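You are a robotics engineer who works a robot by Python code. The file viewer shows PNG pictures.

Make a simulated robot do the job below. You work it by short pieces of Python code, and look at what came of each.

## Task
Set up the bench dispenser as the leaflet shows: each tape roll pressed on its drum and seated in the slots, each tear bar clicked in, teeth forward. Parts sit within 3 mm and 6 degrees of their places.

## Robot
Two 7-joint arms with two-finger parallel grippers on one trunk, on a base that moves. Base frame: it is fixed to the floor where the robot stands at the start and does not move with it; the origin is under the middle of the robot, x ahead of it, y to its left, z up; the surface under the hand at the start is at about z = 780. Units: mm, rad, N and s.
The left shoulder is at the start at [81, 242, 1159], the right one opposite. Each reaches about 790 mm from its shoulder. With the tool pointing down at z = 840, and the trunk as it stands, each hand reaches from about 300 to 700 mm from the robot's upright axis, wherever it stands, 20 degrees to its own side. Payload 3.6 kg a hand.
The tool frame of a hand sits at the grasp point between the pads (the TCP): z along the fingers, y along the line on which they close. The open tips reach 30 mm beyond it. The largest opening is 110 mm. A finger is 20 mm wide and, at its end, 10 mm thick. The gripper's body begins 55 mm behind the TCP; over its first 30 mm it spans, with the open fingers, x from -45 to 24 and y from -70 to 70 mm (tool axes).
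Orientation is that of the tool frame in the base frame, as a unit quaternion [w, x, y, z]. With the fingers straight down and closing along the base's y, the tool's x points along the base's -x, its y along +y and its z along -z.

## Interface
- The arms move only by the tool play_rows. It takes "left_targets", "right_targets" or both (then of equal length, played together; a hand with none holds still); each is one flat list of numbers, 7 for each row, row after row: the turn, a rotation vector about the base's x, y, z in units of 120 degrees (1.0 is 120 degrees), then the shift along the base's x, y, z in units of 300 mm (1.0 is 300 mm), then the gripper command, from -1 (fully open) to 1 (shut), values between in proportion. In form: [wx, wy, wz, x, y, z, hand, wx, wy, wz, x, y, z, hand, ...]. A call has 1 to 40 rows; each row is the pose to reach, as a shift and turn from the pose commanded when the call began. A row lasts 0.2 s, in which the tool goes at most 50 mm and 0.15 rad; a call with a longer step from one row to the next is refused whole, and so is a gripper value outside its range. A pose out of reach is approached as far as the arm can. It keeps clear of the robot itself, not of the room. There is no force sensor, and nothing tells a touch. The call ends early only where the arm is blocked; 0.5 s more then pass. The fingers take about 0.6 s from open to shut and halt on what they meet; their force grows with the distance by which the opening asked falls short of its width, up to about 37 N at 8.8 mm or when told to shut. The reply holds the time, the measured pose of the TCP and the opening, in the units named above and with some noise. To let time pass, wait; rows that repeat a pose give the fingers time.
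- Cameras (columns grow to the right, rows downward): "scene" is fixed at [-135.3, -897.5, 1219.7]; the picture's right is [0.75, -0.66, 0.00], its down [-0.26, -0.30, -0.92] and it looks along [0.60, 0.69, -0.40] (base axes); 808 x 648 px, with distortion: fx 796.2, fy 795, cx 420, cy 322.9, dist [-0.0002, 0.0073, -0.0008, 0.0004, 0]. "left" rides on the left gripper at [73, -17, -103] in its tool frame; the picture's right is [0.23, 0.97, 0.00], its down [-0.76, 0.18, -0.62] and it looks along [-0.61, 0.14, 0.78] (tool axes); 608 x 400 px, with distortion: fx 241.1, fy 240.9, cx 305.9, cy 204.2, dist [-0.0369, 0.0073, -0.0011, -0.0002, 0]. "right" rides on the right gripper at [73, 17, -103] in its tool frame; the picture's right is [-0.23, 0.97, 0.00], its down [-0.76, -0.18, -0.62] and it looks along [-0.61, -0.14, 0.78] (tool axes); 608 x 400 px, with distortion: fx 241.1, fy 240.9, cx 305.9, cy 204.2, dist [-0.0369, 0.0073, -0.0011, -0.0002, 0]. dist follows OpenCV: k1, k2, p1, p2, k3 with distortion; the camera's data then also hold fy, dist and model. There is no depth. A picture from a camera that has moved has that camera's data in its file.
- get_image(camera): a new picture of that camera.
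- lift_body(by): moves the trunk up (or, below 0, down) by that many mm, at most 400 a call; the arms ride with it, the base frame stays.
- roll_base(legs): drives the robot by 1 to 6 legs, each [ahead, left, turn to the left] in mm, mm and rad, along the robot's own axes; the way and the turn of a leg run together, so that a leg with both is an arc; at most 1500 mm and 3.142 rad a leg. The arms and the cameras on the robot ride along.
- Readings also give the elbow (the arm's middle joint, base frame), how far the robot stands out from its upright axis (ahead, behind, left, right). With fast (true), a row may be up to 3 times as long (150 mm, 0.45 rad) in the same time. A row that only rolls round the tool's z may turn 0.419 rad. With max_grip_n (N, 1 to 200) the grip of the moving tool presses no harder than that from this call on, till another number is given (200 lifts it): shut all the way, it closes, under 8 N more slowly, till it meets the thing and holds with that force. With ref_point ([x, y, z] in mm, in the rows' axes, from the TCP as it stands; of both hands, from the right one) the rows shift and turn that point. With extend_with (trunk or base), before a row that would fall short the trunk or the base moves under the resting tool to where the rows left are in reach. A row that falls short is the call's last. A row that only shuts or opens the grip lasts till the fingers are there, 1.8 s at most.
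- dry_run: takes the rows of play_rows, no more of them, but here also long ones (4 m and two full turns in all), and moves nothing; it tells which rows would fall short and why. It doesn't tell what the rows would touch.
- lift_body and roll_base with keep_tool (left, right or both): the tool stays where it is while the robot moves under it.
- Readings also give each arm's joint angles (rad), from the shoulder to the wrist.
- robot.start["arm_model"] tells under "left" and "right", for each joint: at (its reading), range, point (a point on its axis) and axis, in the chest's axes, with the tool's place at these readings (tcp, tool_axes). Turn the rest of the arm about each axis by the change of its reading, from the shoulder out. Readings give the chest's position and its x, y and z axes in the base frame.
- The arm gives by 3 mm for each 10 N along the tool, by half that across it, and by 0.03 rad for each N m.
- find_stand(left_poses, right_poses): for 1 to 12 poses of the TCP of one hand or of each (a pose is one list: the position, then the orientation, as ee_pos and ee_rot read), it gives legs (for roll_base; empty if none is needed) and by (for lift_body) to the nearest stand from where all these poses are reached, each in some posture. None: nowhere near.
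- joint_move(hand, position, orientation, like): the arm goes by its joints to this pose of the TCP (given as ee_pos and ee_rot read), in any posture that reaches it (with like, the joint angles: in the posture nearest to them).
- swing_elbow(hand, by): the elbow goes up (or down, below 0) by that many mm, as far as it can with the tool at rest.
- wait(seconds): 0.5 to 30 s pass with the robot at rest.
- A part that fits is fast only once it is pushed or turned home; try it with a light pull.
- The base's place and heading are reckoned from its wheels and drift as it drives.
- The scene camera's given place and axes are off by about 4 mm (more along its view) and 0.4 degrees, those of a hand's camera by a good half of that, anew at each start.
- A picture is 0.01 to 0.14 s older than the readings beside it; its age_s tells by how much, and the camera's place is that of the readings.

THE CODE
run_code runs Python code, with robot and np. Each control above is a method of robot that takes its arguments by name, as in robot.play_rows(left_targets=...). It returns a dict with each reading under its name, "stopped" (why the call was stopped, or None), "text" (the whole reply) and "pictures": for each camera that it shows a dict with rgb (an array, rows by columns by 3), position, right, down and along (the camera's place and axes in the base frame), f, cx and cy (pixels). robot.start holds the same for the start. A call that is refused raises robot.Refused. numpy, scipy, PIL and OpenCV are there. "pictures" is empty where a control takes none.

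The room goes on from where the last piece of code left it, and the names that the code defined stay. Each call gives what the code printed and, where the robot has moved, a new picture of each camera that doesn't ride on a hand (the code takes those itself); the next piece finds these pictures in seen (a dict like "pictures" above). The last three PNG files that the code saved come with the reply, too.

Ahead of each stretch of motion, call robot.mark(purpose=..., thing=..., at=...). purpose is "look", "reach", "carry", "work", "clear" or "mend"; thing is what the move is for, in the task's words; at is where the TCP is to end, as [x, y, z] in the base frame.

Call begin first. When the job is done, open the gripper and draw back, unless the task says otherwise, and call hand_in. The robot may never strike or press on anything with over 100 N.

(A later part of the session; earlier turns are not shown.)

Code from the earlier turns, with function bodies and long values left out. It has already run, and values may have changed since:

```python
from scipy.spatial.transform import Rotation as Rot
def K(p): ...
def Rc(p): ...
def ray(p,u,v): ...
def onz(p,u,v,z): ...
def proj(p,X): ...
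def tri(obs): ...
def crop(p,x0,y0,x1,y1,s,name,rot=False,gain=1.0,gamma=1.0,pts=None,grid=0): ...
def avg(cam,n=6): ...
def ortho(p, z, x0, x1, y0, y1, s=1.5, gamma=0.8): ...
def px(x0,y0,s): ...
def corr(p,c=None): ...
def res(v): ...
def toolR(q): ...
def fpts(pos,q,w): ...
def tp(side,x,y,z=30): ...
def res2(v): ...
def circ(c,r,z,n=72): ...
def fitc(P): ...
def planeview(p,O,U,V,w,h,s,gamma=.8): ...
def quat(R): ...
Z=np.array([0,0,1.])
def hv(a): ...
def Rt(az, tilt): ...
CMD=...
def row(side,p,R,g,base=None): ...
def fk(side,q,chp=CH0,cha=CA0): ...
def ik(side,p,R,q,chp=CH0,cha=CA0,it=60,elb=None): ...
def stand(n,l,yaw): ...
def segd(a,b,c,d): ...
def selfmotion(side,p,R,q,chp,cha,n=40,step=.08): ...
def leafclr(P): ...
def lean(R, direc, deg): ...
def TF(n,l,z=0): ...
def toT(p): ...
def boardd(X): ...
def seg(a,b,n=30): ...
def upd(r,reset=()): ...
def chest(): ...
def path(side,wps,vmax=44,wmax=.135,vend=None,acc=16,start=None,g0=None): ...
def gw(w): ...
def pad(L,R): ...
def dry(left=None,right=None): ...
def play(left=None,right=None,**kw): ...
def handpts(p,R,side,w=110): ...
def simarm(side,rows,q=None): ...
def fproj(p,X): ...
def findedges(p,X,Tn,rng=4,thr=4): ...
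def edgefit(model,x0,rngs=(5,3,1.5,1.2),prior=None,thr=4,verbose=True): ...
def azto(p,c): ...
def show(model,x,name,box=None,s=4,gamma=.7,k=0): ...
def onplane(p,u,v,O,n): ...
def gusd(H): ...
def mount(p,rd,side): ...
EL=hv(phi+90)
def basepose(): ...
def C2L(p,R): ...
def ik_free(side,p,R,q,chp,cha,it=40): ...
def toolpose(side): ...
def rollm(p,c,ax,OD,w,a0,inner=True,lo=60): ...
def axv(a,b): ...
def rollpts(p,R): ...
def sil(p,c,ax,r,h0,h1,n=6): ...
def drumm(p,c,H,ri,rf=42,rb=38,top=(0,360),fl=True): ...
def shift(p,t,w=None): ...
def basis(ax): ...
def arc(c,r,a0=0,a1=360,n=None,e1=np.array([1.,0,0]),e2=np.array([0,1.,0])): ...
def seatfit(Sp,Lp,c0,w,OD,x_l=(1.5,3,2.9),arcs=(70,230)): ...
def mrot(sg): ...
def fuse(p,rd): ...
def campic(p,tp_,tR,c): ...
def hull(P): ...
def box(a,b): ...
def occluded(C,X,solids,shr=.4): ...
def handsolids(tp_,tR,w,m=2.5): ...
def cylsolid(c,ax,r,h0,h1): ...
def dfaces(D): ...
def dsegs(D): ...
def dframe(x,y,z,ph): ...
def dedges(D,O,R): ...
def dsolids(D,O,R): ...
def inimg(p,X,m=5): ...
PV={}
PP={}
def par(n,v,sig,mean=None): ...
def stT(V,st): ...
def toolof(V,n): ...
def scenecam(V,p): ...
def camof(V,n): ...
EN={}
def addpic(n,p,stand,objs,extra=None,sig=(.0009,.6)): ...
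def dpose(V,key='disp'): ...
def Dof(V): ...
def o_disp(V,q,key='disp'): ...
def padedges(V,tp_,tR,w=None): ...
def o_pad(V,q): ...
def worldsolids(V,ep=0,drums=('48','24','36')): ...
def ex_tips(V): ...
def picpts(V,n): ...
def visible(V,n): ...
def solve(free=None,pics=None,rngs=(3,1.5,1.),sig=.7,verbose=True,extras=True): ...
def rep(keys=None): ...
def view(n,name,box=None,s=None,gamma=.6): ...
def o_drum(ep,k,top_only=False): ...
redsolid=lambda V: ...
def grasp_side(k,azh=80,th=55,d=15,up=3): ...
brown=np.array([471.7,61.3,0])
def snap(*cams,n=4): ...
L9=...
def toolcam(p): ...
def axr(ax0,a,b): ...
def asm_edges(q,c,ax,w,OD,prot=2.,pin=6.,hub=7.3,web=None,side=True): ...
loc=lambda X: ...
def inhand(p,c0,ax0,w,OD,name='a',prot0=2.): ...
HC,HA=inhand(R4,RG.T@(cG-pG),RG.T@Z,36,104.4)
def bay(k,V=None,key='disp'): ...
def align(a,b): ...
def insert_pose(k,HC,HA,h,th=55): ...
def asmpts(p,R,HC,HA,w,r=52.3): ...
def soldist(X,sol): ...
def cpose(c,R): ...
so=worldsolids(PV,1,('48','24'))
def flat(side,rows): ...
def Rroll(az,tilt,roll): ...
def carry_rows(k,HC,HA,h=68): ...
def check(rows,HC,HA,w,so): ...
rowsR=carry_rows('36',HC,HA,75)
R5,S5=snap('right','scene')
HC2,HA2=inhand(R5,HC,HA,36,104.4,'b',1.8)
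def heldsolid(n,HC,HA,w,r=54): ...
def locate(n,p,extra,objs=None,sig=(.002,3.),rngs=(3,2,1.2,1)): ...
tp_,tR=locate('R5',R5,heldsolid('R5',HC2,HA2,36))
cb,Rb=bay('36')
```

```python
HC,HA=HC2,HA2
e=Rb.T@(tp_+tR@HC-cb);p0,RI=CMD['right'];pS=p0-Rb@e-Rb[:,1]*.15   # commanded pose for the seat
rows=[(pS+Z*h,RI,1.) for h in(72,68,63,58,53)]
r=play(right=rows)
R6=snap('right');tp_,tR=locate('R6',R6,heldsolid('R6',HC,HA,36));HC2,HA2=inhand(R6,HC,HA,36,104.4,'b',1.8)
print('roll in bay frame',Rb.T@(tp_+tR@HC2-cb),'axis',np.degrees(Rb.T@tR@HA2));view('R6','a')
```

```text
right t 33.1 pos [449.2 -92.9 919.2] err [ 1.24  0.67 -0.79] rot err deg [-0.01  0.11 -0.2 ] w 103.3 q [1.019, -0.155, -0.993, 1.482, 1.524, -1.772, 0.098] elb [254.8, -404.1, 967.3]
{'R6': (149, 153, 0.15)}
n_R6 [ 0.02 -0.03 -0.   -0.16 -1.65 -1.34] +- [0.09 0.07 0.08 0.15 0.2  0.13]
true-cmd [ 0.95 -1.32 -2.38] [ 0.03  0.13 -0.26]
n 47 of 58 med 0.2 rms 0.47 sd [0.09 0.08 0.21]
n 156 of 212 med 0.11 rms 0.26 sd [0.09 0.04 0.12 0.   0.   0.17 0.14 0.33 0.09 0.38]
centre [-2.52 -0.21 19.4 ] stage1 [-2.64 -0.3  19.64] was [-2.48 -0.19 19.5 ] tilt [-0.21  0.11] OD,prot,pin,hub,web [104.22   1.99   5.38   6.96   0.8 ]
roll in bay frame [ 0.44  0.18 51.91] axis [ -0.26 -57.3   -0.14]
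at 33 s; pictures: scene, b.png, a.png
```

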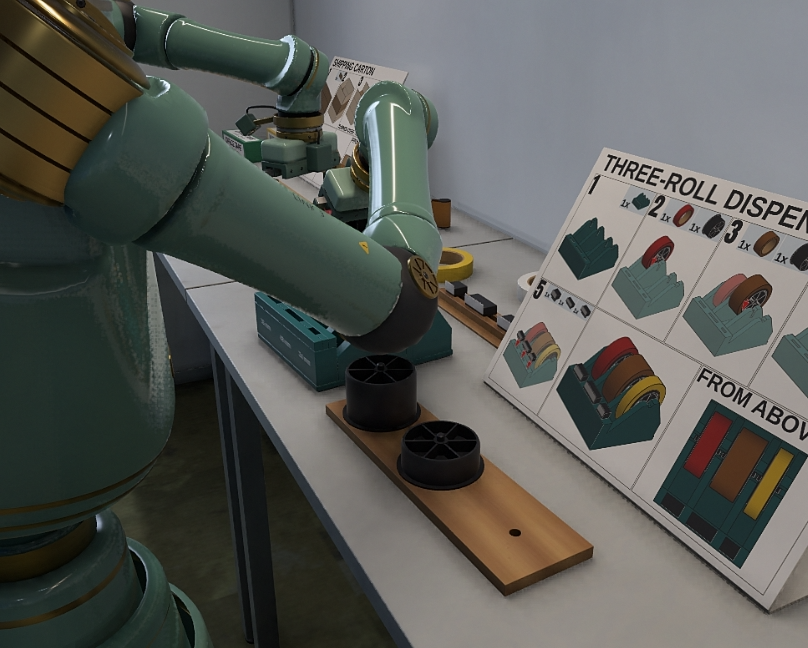

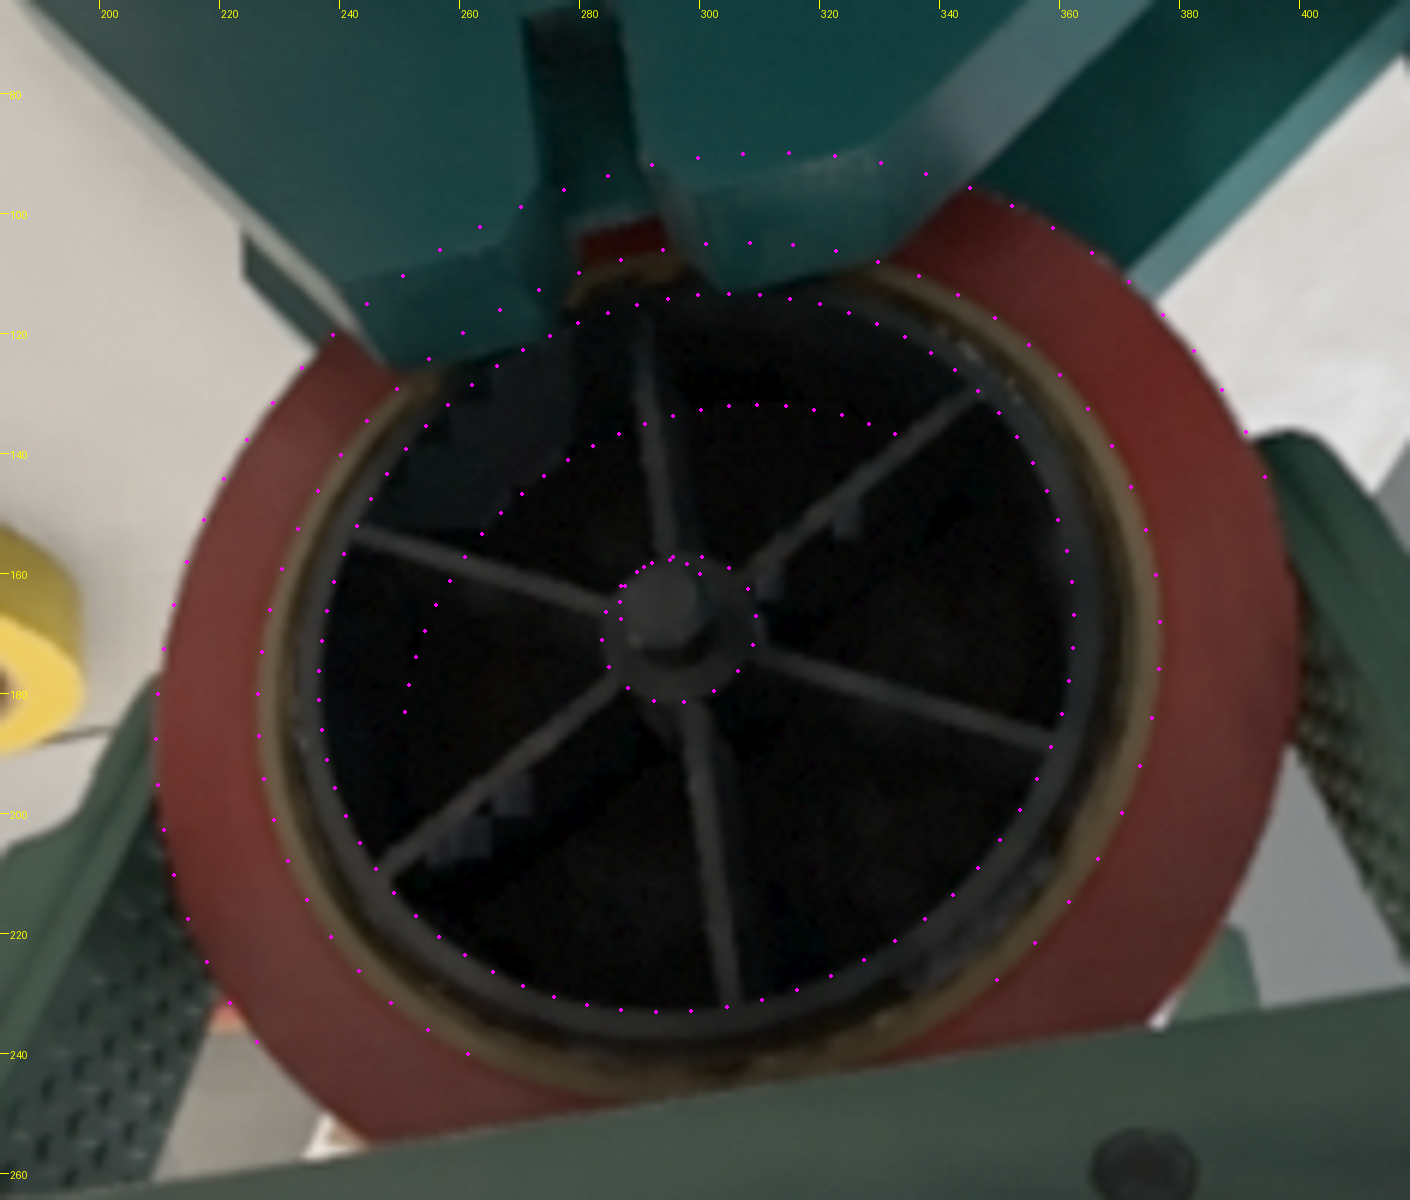

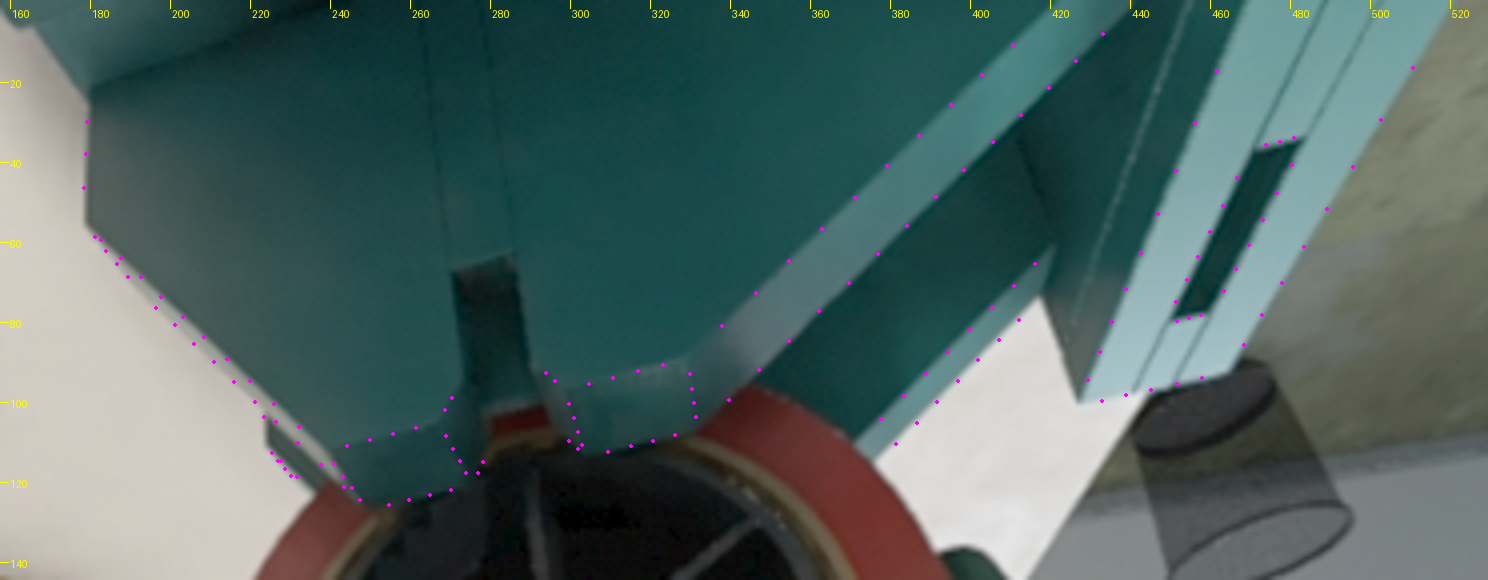

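```python
e=Rb.T@(tp_+tR@HC2-cb);pS=CMD['right'][0]-Rb@e
rows=path('right',[(pS+Z*38,RI,None),(pS-Z*1.5,RI,None)],vmax=13,acc=8,vend=3)
r=play(right=rows)
R7=snap('right');tp_,tR=locate('R7',R7,heldsolid('R7',HC,HA,36))
print('roll in bay frame',Rb.T@(tp_+tR@HC-cb));view('R7','a',box=(100,0,608,300))
```

```text
right t 34.7 pos [448.1 -93.4 867.3] err [0.6  0.28 0.71] rot err deg [-0.12  0.02 -0.14] w 103.3 q [0.918, -0.152, -1.0, 1.424, 1.41, -1.679, -0.038] elb [230.3, -398.4, 945.1]
{'R7': (187, 195, 0.24)}
n_R7 [ 0.04 -0.09 -0.   -0.09 -1.18 -1.03] +- [0.05 0.05 0.05 0.08 0.08 0.08]
true-cmd [ 0.49 -1.39 -0.59] [-0.03 -0.05 -0.18]
roll in bay frame [-0.44 -0.11  0.18]
at 35 s; pictures: scene, a.png
```

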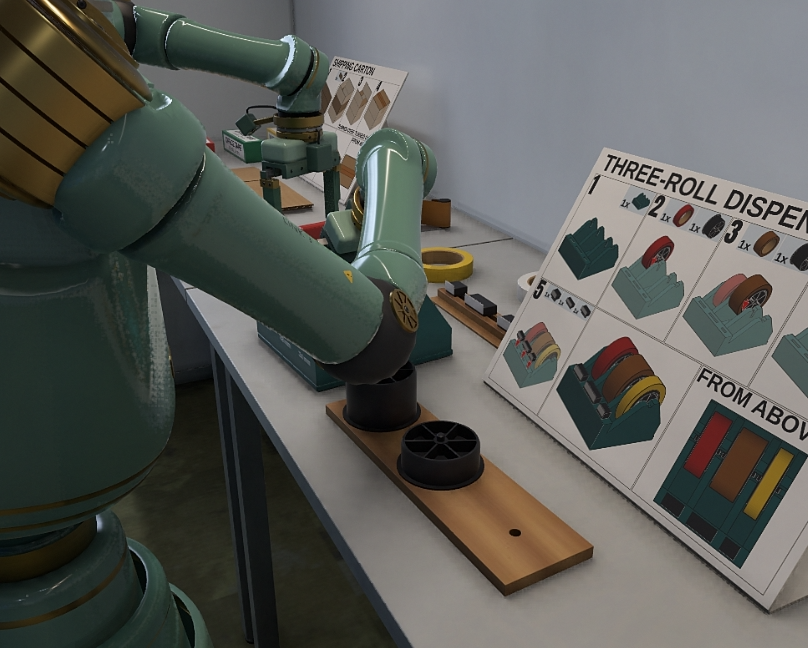

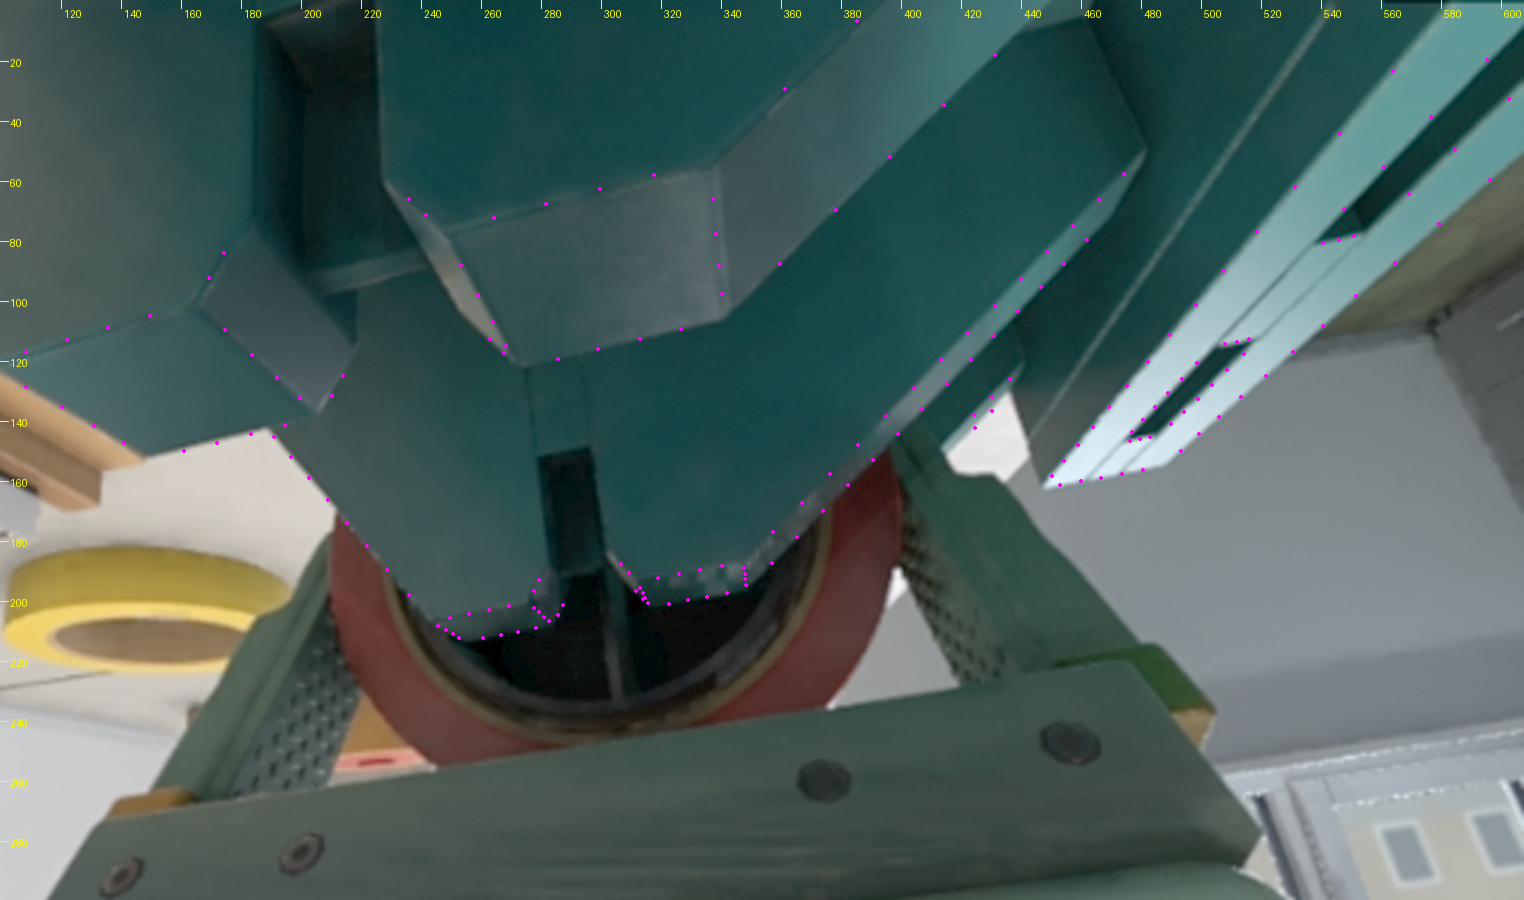

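```python
def o_roll(key,w,ODk):
    def f(V,q):
        c=np.r_[V[key],V['zt'][0]];a0=azto(q,c);OD=V[ODk][0]
        L=[arc(c+Z*w,38.1,n=60),arc(c+Z*(w-.9),OD/2,a0+70,a0+290),arc(c,38.1,a0+130,a0+230),arc(c+Z*.9,OD/2,a0-50,a0+50)]
        return np.vstack([a[0] for a in L]),np.vstack([a[1] for a in L])
    return f
def ringsolids(c,w,ro,ri=38.6,n=24):
    a=np.linspace(0,2*np.pi,n+1)
    return [hull([[c[0]+r*np.cos(t),c[1]+r*np.sin(t),z] for r in(ri,ro) for t in(a[i],a[i+1]) for z in(c[2],c[2]+w-.8)]) for i in range(n)]
par('brown',brown[:2],10);par('yellow',[688,8],10)
rs=lambda V:ringsolids(np.r_[V['brown'],V['zt'][0]],48,52)+ringsolids(np.r_[V['yellow'],V['zt'][0]],24,54.5)
ob,oy=o_roll('brown',48,'OD48'),o_roll('yellow',24,'OD24')
addpic('L9',L9,'C',[ob,oy,o_disp],rs)
for n in('S0','L0'):EN[n]['objs']=EN[n]['objs']+[ob,oy];EN[n]['extra']=rs
for n in('R0','L8'):EN[n]['objs']=EN[n]['objs']+[oy];EN[n]['extra']=rs
for n in('R5','R6','R7'):PP['n_'+n]=(np.zeros(6),np.array([.0009]*3+[.6]*3))
f5=EN['R5']['extra'];EN['R5']['objs']=[o_disp,oy];EN['R5']['extra']=lambda V:f5(V)+rs(V)
solve(free=['brown','yellow','n_L9'],pics=['L9','S0','L0','R0','L8','R5'],rngs=(3,2),extras=False)
solve(rngs=(1.5,1.));rep();view('L9','a')
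```

```text
{'L9': (160, 202, 0.66), 'S0': (854, 862, 0.15), 'L0': (596, 596, 0.16), 'R0': (478, 480, 0.21), 'L8': (549, 557, 0.14), 'R5': (292, 298, 0.29)}
{'S0': (849, 863, 0.14), 'L0': (590, 594, 0.15), 'R0': (473, 480, 0.21), 'L1': (404, 413, 0.12), 'R1': (52, 52, 0.12), 'L7': (206, 226, 0.11), 'L8': (529, 555, 0.13), 'R3': (226, 234, 0.11), 'S3': (112, 112, 0.12), 'R5': (280, 299, 0.19), 'R6': (150, 153, 0.14), 'R7': (189, 195, 0.22), 'L9': (152, 202, 0.29)}
cal_scene [-0.27  0.05  0.21  0.5   2.15  1.05] +- [0.03 0.06 0.05 1.12 0.65 1.06]
cal_left [ 0.02  0.03 -0.03 -0.24 -0.76  8.97] +- [0.06 0.06 0.05 0.17 0.26 0.34]
cal_right [ 0.09  0.04 -0.13  1.61 -2.48 -2.43] +- [0.04 0.05 0.04 0.16 0.25 0.35]
stA [-1.1   1.05  0.1 ] +- [0.54 0.55 0.06]
stL [-1.61 -0.35 -0.34] +- [0.6  0.61 0.08]
disp [ 442.4  -136.47   -8.61] +- [0.27 0.31 0.05]
zt [780.38] +- [0.4]
D {'t': 13.8, 'gap': 6.1, 'Ht': 92.0, 'a': 24.1, 'b': 8.3, 'c': 4.8, 'Hc': 86.3, 'd1': 97.4, 'z1': 37.6, 'd2': 61.7, 'z2': 38.1, 'df': 124.7, 'zb': 64.0, 's0': 114.9, 's1': 107.5, 'e36': 1.6, 'e48': 1.5, 'e24': 1.5} +- 
dr048 [ 323.44 -305.16] +- [0.35 0.4 ]
dr148 [ 323.35 -305.34] +- [0.39 0.42]
dr024 [ 302.88 -421.48] +- [0.4  0.42]
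dr124 [ 302.96 -421.57] +- [0.42 0.45]
dr036 [ 282.34 -537.69] +- [0.46 0.47]
dr136 [ 282.9  -539.29] +- [0.44 0.45]
drum [10.34 33.91 42.01 37.47  4.02] +- [0.27 0.08 0.1  0.11 0.13]
pad [ 9.49 29.92 55.39] +- [0.12 0.28 0.1 ]
n_L0 [-0.01  0.01 -0.02 -0.3  -0.56  0.27] +- [0.05 0.05 0.04 0.48 0.48 0.34]
n_R0 [ 0.02  0.04 -0.    0.29  0.61 -0.15] +- [0.04 0.04 0.04 0.47 0.48 0.37]
n_L1 [ 0.02 -0.02 -0.01  0.3   0.31  0.25] +- [0.05 0.05 0.05 0.43 0.43 0.35]
n_R1 [-0.01 -0.01 -0.02  0.05 -0.49 -0.01] +- [0.05 0.05 0.05 0.5  0.48 0.54]
n_L7 [-0.01  0.01  0.   -0.37  0.18  0.17] +- [0.05 0.05 0.05 0.43 0.44 0.44]
n_L8 [-0.01 -0.02  0.01  0.55  0.01  0.28] +- [0.05 0.04 0.04 0.28 0.37 0.28]
n_R3 [-0.    0.   -0.01 -0.1   0.65  0.31] +- [0.05 0.05 0.05 0.44 0.47 0.42]
rim [35.81] +- [0.2]
core [41.12] +- [0.09]
OD36 [104.52] +- [0.27]
OD48 [104.95] +- [0.24]
OD24 [109.03] +- [0.3]
n_R5 [ 0.02 -0.03 -0.02  0.14 -0.3  -0.22] +- [0.05 0.04 0.04 0.28 0.33 0.27]
n_R6 [ 0.   -0.01  0.01 -0.01 -0.52 -0.6 ] +- [0.05 0.04 0.05 0.28 0.33 0.27]
n_R7 [ 0.01 -0.01  0.01  0.13 -0.   -0.38] +- [0.04 0.04 0.04 0.27 0.31 0.26]
brown [473.2  63.4] +- [0.35 0.37]
yellow [691.07  10.5 ] +- [0.46 0.46]
n_L9 [ 0.01  0.02  0.   -0.7   0.15  0.17] +- [0.05 0.05 0.05 0.34 0.4  0.34]
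at 35 s; pictures: a.png
```

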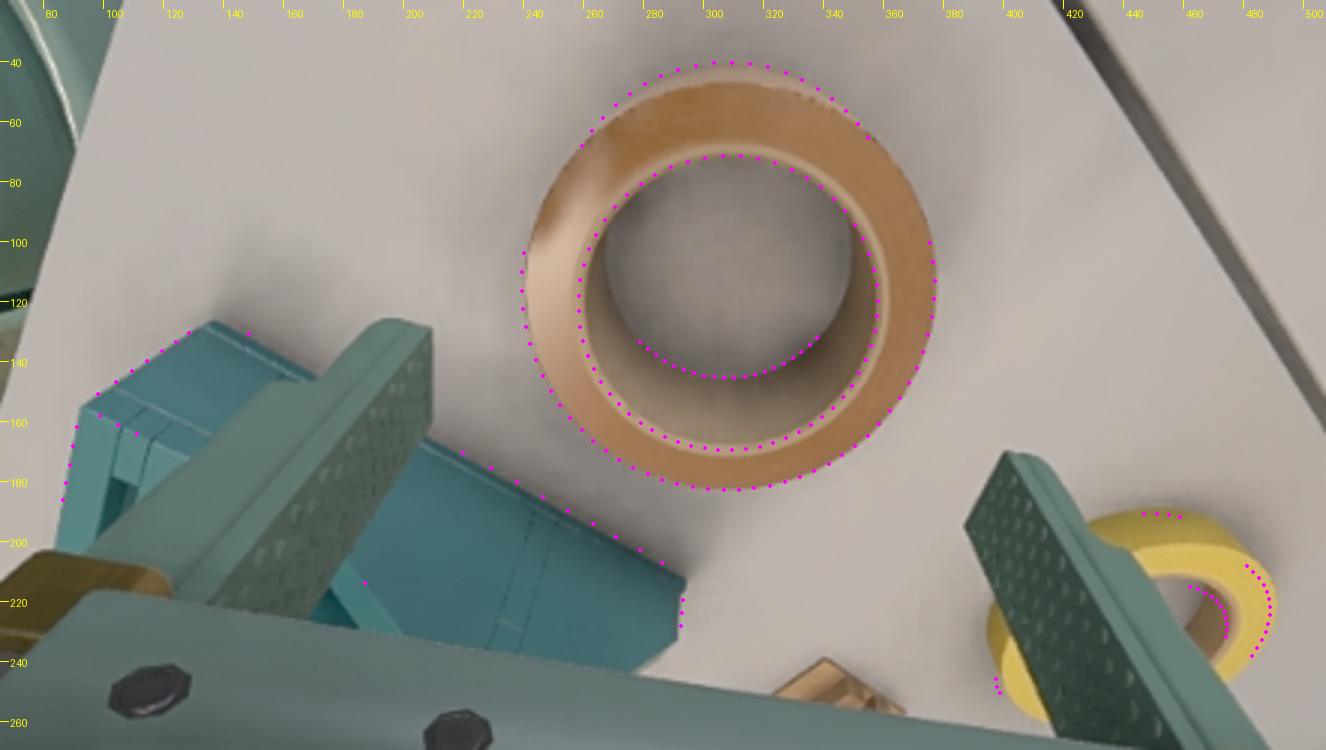

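```python
def rollfit(n,key,w,OD,free_z=False,name=None,c0=None):
    q=camof(PV,n);V=dict(PV);ODk='OD%d'%w
    def gen(x):
        V[key]=x[:2];V['zt']=np.array([x[2]]);V[ODk]=np.array([x[3]]);return o_roll(key,x[4],ODk)(V,q)
    x0=[*(PV[key] if c0 is None else c0),PV['zt'][0],OD,w];X,_=gen(np.array(x0))
    so=worldsolids(PV)+ringsolids(np.r_[x0[:2],x0[2]],w,OD/2-.5)+(EN[n]['extra'](dict(PV,brown=np.array([0,2000.]),yellow=np.array([0,2000.]))) if EN[n]['extra'] else [])
    if q['cam']!='scene':so+=handsolids(q['tp'],q['tR'],EN[n]['p']['w'],4)
    vis=inimg(q,X)&~occluded(q['position'],X,so)
    def m(x):
        X,T_=gen(x);return [(q,X[vis],T_[vis])]
    x=edgefit(m,x0,rngs=(5,3,1.5,1),prior=lambda x:[(x[2]-PV['zt'][0])/(3 if free_z else .02),(x[3]-OD)/2,(x[4]-w)/2]);print(n,key,x)
    if name:show(m,x,name)
    return x
for n,nm in(('S0',None),('R0','a'),('L8',None),('R5','b'),('L9',None)): rollfit(n,'yellow',24,109.7,name=nm)
for n in('S0','L0','L9'): rollfit(n,'brown',48,104.5,name='c')
```

```text
n 136 of 136 med 0.2 rms 0.36 sd [0.33 0.37 0.03 0.49 0.21]
S0 yellow [691.42  10.28 780.38 112.13  23.41]
n 119 of 116 med 0.16 rms 0.24 sd [0.23 0.2  0.03 0.48 0.34]
R0 yellow [692.45  11.38 780.38 110.86  22.37]
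n 64 of 66 med 0.13 rms 0.36 sd [0.29 0.19 0.03 0.56 0.32]
L8 yellow [692.59  13.66 780.38 111.63  21.38]
n 142 of 144 med 0.17 rms 0.34 sd [0.24 0.23 0.03 0.49 0.22]
R5 yellow [691.58  11.17 780.38 110.29  22.93]
n 20 of 17 med 0.05 rms 0.09 sd [0.72 0.38 0.03 0.74 0.75]
L9 yellow [690.78  13.44 780.38 109.71  23.98]
n 76 of 84 med 0.2 rms 0.54 sd [5.03 8.27 0.03 1.14 3.31]
S0 brown [501.25 109.33 780.38 108.42  27.5 ]
n 147 of 144 med 0.08 rms 0.14 sd [0.18 0.1  0.03 0.31 0.39]
L0 brown [473.89  63.54 780.38 106.41  46.1 ]
n 122 of 144 med 0.18 rms 0.31 sd [0.08 0.09 0.03 0.22 0.31]
L9 brown [474.02  63.81 780.38 103.42  48.93]
at 35 s; pictures: a.png, b.png, c.png
```

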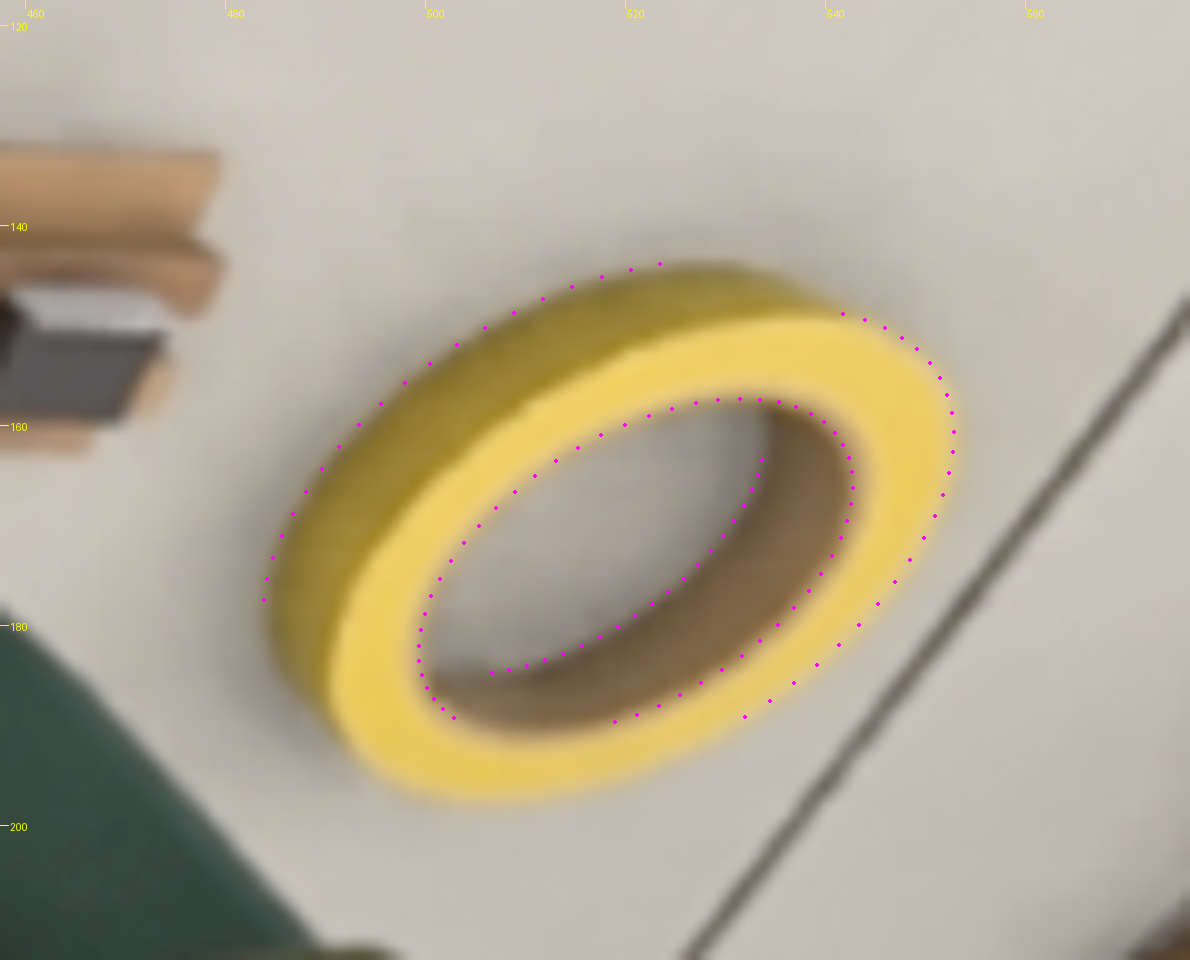

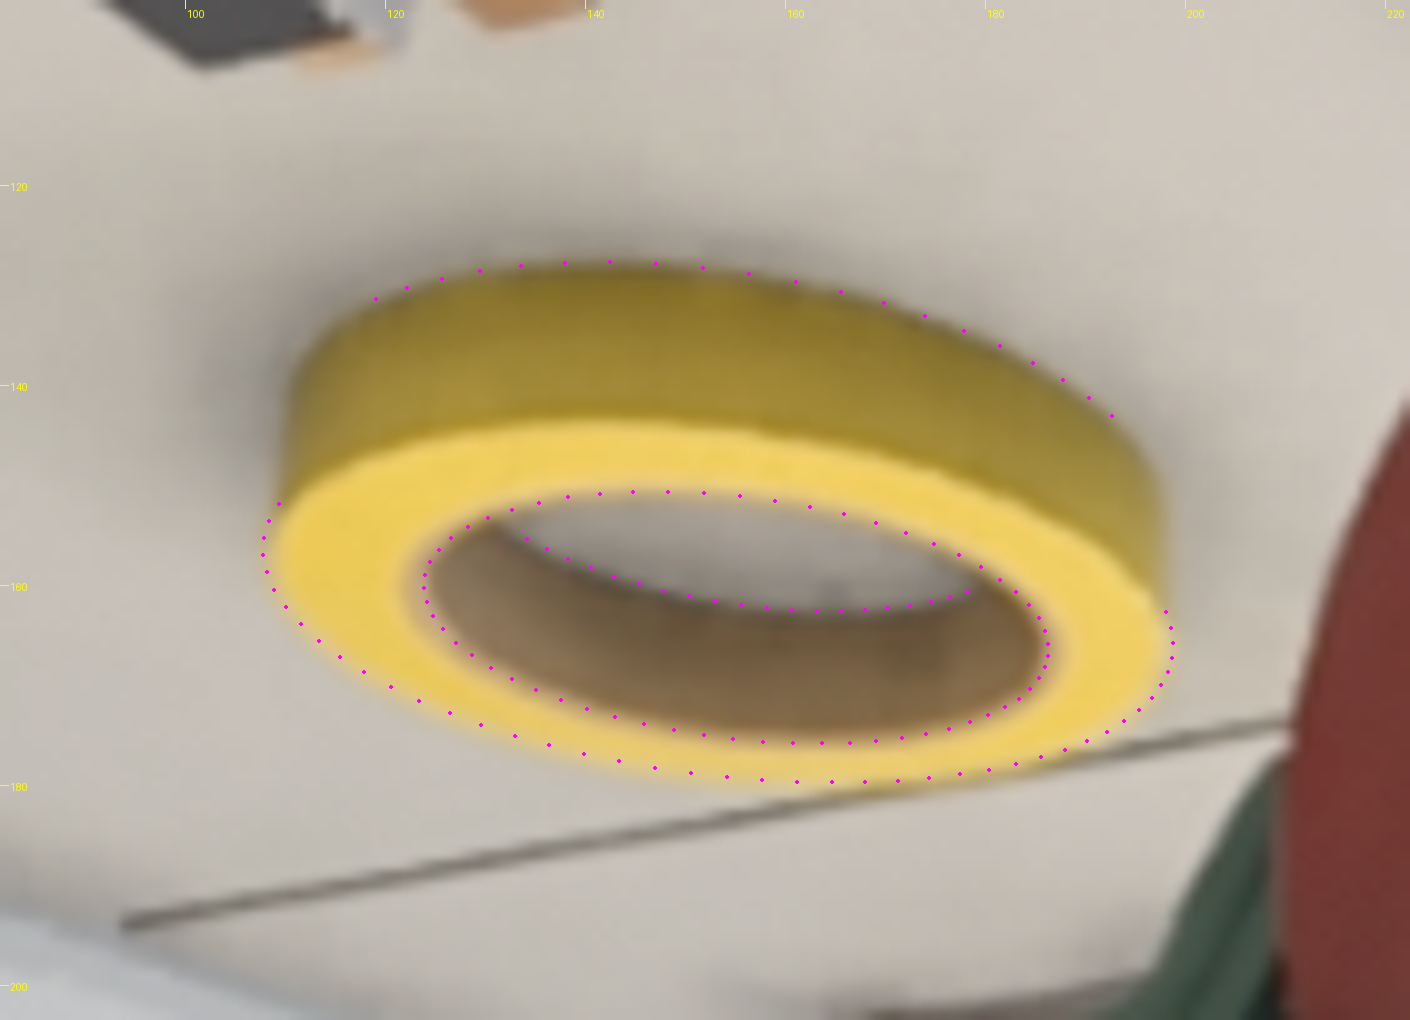

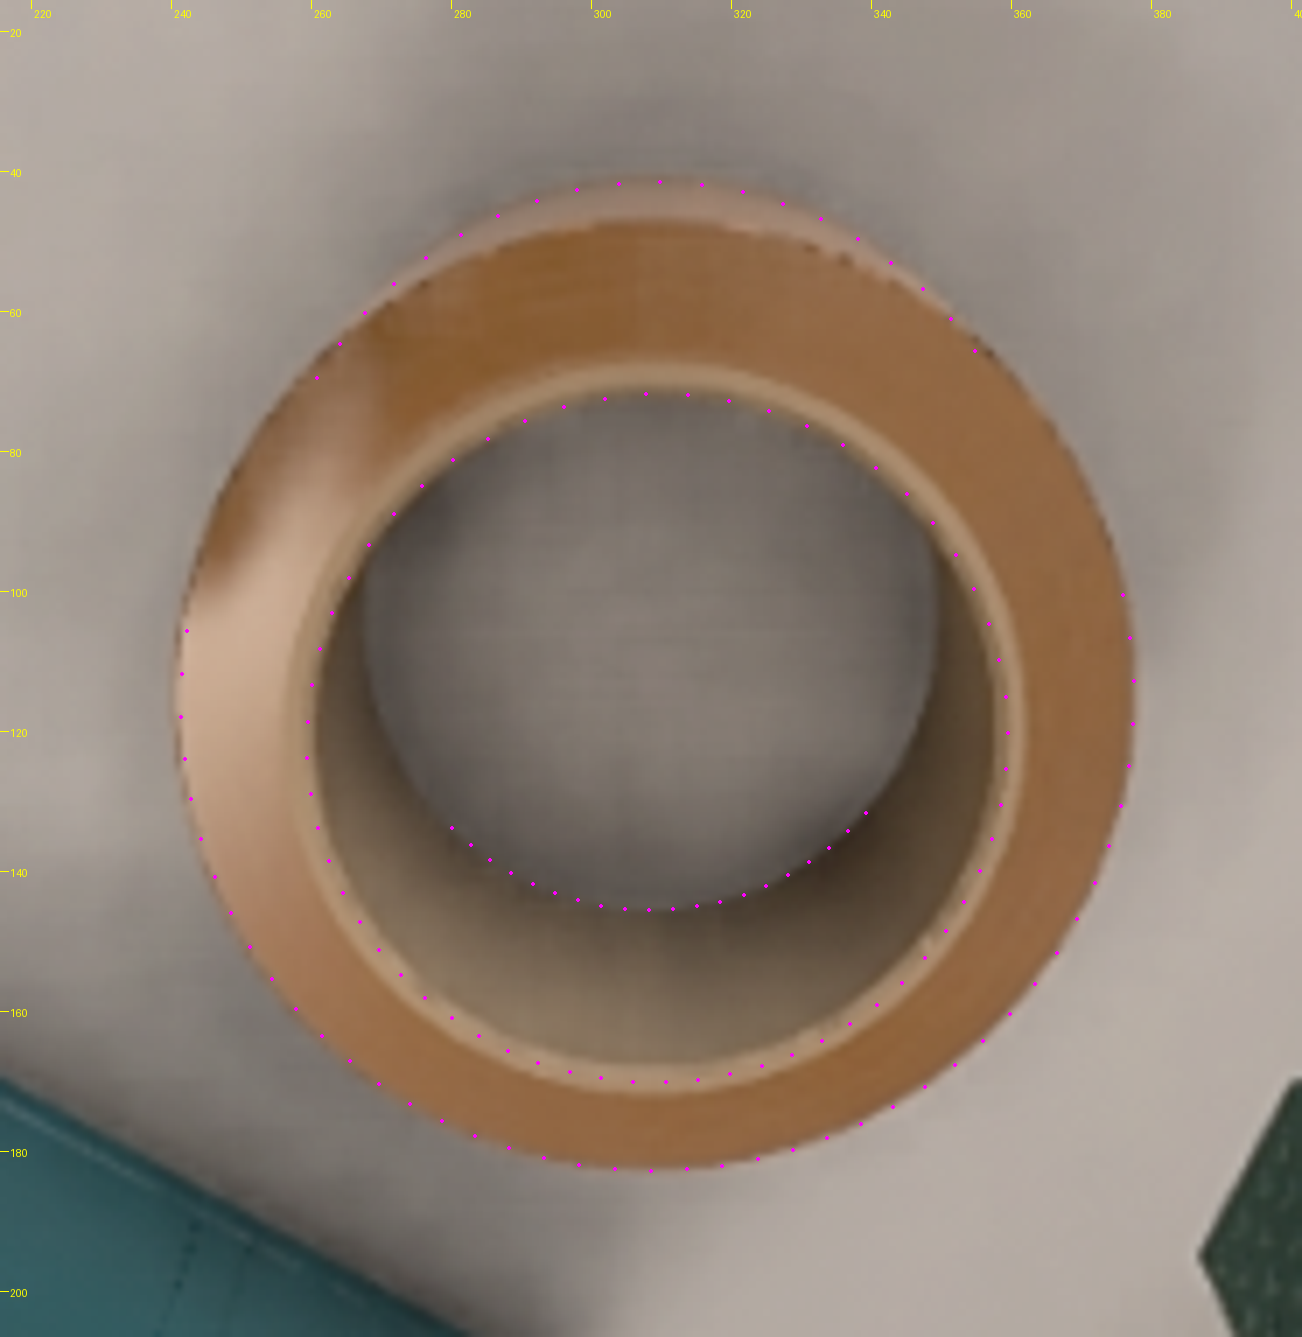

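```python
ZT=780.3;ZF=ZT+12.2
tl,Rl=toolof(PV,'L9');print(tl-CMD['left'][0]);OFFL=tl-CMD['left'][0]
pB=np.array([473.9,63.7,ZT+44])-OFFL;RB=CMD['left'][1]
rowsL=path('left',[(pB+Z*45,RB,None),(pB,RB,None)],vmax=28,vend=6);rowsL+=[(pB,RB,-1.)]+[(pB,RB,1.)]*2
p0,R0_=CMD['right']
rowsR=[(p0+Z*1.5,R0_,-1.)]*2+path('right',[(p0-R0_[:,2]*95+Z*15,R0_,-1)],start=(p0+Z*1.5,R0_),g0=-1,vmax=30,acc=10)
d=dry(left=rowsL,right=rowsR);print(d,len(rowsL),len(rowsR))
if 'every row' in d:
    robot.mark(purpose='reach',thing='brown tape roll',at=[float(a) for a in pB])
    r=play(left=rowsL,right=rowsR)
    R8,L10=snap('right','left');crop(R8,0,0,608,400,2,'a',gamma=.7);crop(L10,0,0,608,400,2,'b')
```

```text
[ 0.87  0.21 -0.31]
every row is in reach 9 8
left t 36.8 pos [472.5  62.  823.4] err [-0.53 -1.49 -1.21] rot err deg [-0.16 -0.02 -0.05] w 105.4 q [1.504, 1.234, -1.789, 2.044, 1.7, -1.44, 0.258] elb [340.5, 297.6, 1120.6]
right t 36.8 pos [ 438.9 -149.3  959.8] err [-0.27 -1.26  0.74] rot err deg [-0.11  0.07 -0.29] w 110.0 q [1.084, -0.005, -0.949, 1.67, 1.71, -1.887, 0.218] elb [258.6, -452.6, 982.6]
at 38 s; pictures: scene, a.png, b.png
```

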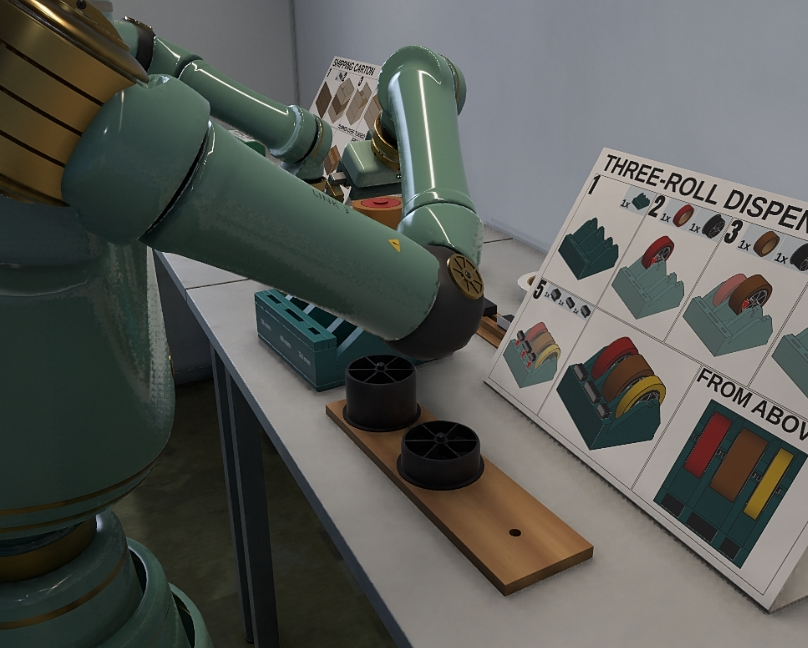

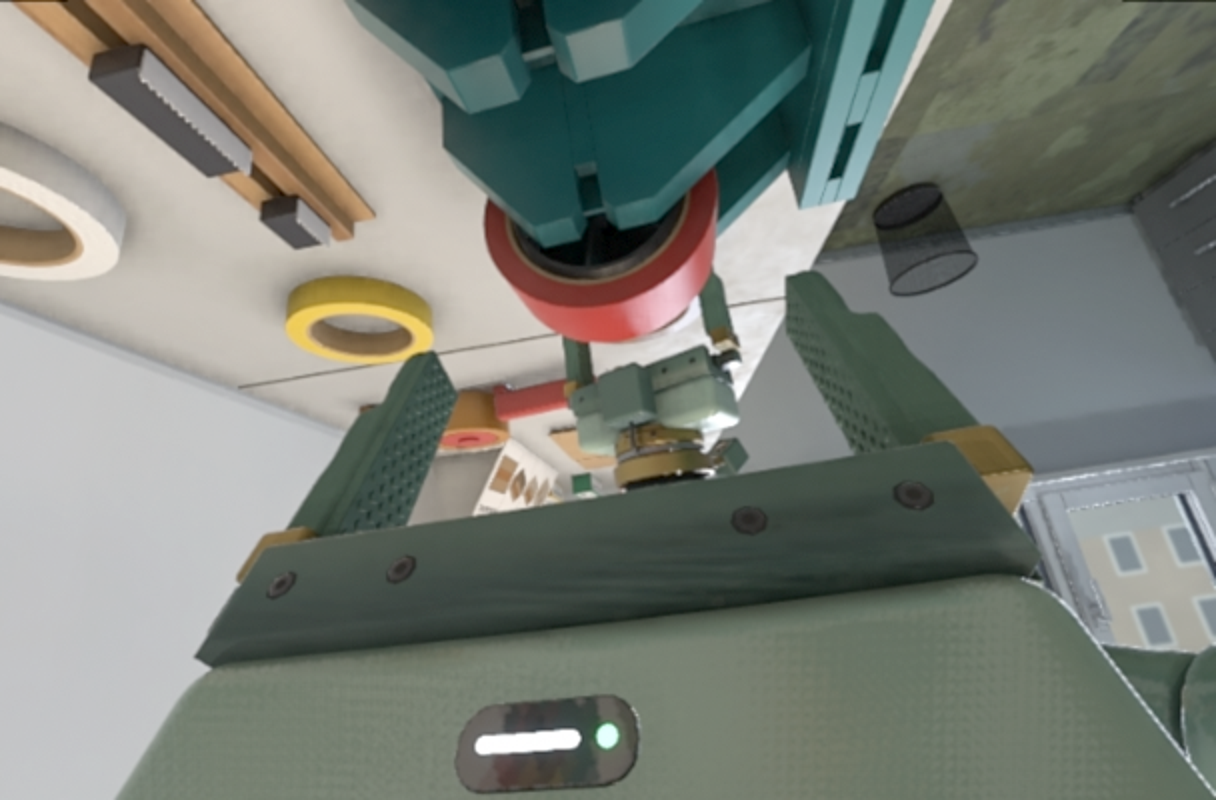

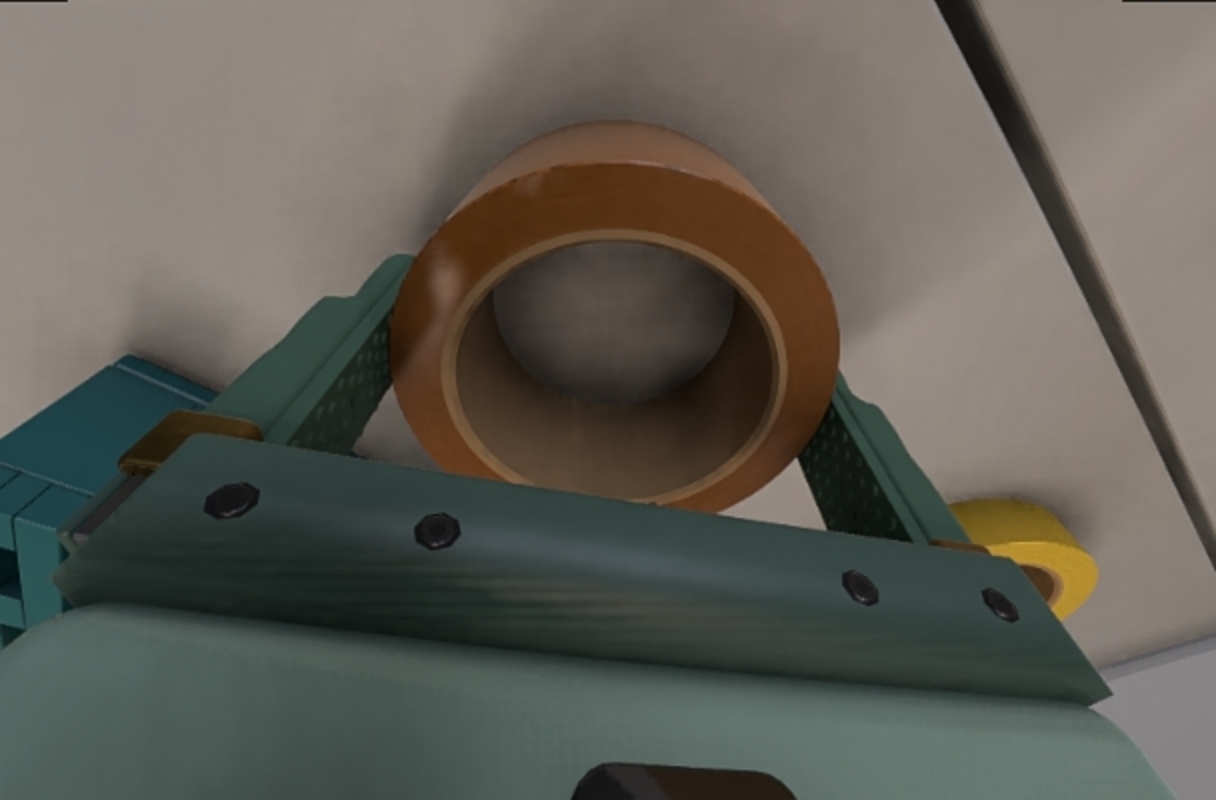

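```python
def roll_inhand(p,c0,ax0,w,OD,name='a',extra=()):
    """c0: centre of underside in tool frame"""
    q=toolcam(p);hs=handsolids(np.zeros(3),np.eye(3),p['w'])[:1]+list(extra)
    def gen(x):
        c=x[:3];ax=axr(ax0,x[3],x[4]);v=q['position']-c;e1=v-ax*(v@ax);e1/=np.linalg.norm(e1);B=dict(e1=e1,e2=np.cross(ax,e1))
        L=[arc(c+ax*w,38.1,-100,100,**B),arc(c+ax*w,41.1,n=60,**B),arc(c+ax*(w-.9),x[5]/2,60,300,**B),arc(c,38.1,135,225,**B),arc(c+ax*.9,x[5]/2,-30,30,**B)]
        return np.vstack([a[0] for a in L]),np.vstack([a[1] for a in L])
    x0=np.array([*c0,0,0,OD]);vis=~occluded(q['position'],gen(x0)[0],hs)
    def m(x):
        X,T_=gen(x);return [(q,X[vis],T_[vis])]
    x=edgefit(m,x0,rngs=(3,2,1.2,1),prior=lambda x:[(x[5]-OD)/1]);print('underside',x[:3],'was',c0,'tilt',np.degrees(x[3:5]),'OD',x[5]);show(m,x,name);return x[:3],axr(ax0,x[3],x[4]),x[5]
BH,BA,ODb=roll_inhand(L10,np.array([0,0,44.]),np.array([0,0,-1.]),48,106.5)
def seated(k,r): return cylsolid(bay(k)[0],bay(k)[1][:,1],r,-int(k)/2,int(k)/2)
d48=np.r_[PV['dr148'],ZT+10.2]
pab=d48+Z*(52+30)-RB@BH-OFFL
rowsL=[(CMD['left'][0],RB,1.)]*3+path('left',[(CMD['left'][0]+Z*150-hv(75)*10,RB,None),(np.array([370,-200,985.]),RB,None),(pab+Z*25,RB,None),(pab,RB,None)],vmax=36,vend=8)
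pG,RG,cG=grasp_side('48',up=5)
pW=pG-RG[:,2]*160+Z*25
rowsR=path('right',[(np.array([385,-300,975.]),Rroll(78,44,-110),None),(pW,RG,None)],wmax=.148,acc=25)
def armpts(P): return np.vstack([seg(P[1],P[3],12),seg(P[3],P[5],12),seg(P[5],P[6]+(P[6]-P[5])*.6,5)])
def between(rowsL,rowsR,loadL=None):
    L_,R_=pad(rowsL,rowsR);o=[]
    for (pl,Rl,_),(pr,Rr_,_),(ql,el,Pl),(qr,er,Pr) in zip(L_,R_,simarm('left',L_),simarm('right',R_)):
        A=np.vstack([np.c_[armpts(Pl),np.full(29,48)],np.c_[handpts(pl,Rl,'left'),np.full(len(handpts(pl,Rl,'left')),8)]]+([np.c_[loadL(pl,Rl),np.full(len(loadL(pl,Rl)),3)]] if loadL else []))
        B=np.vstack([np.c_[armpts(Pr),np.full(29,48)],np.c_[handpts(pr,Rr_,'right'),np.full(len(handpts(pr,Rr_,'right')),8)]])
        o.append(round((np.linalg.norm(A[:,None,:3]-B[None,:,:3],axis=2)-A[:,3,None]-B[None,:,3]).min()))
    return o
load=lambda p,R:asmpts(p,R,BH+BA*24,BA,48,53.3)[:-2]
so=worldsolids(PV,1,('48','24'))+[seated('36',52.3)]
print(len(rowsL),len(rowsR),between(rowsL,rowsR,load))
print('left load',[round(soldist(load(p,R),so)) for p,R,g in rowsL]);print('left arm',[round(soldist(armpts(P),so))-48 for q,e,P in simarm('left',rowsL+[(pab-Z*80,RB,1)])])
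print('right hand',[round(min(soldist(handpts(p,R,'right'),so),boardd(handpts(p,R,'right')).min())) for p,R,g in rowsR])
print(dry(left=rowsL,right=rowsR))
```

```text
n 125 of 136 med 0.19 rms 0.36 sd [0.12 0.08 0.12 0.   0.   0.17]
underside [-1.26  0.27 45.46] was [ 0.  0. 44.] tilt [-0.38 -0.05] OD 107.0210555262881
22 23 [130, 141, 153, 163, 172, 183, 195, 209, 192, 171, 150, 130, 108, 87, 68, 52, 41, 33, 28, 30, 45, 54, 57]
left load [58, 58, 58, 57, 55, 52, 50, 54, 31, 29, 30, 31, 32, 34, 38, 62, 54, 43, 42, 48, 38, 31]
left arm [64, 64, 64, 63, 61, 75, 87, 121, 126, 128, 131, 133, 136, 138, 141, 142, 132, 128, 132, 128, 118, 112, 48]
right hand [48, 52, 47, 44, 41, 41, 51, 66, 65, 63, 62, 60, 57, 56, 55, 56, 58, 63, 67, 76, 85, 91, 96]
every row is in reach
at 38 s; pictures: scene, a.png
```

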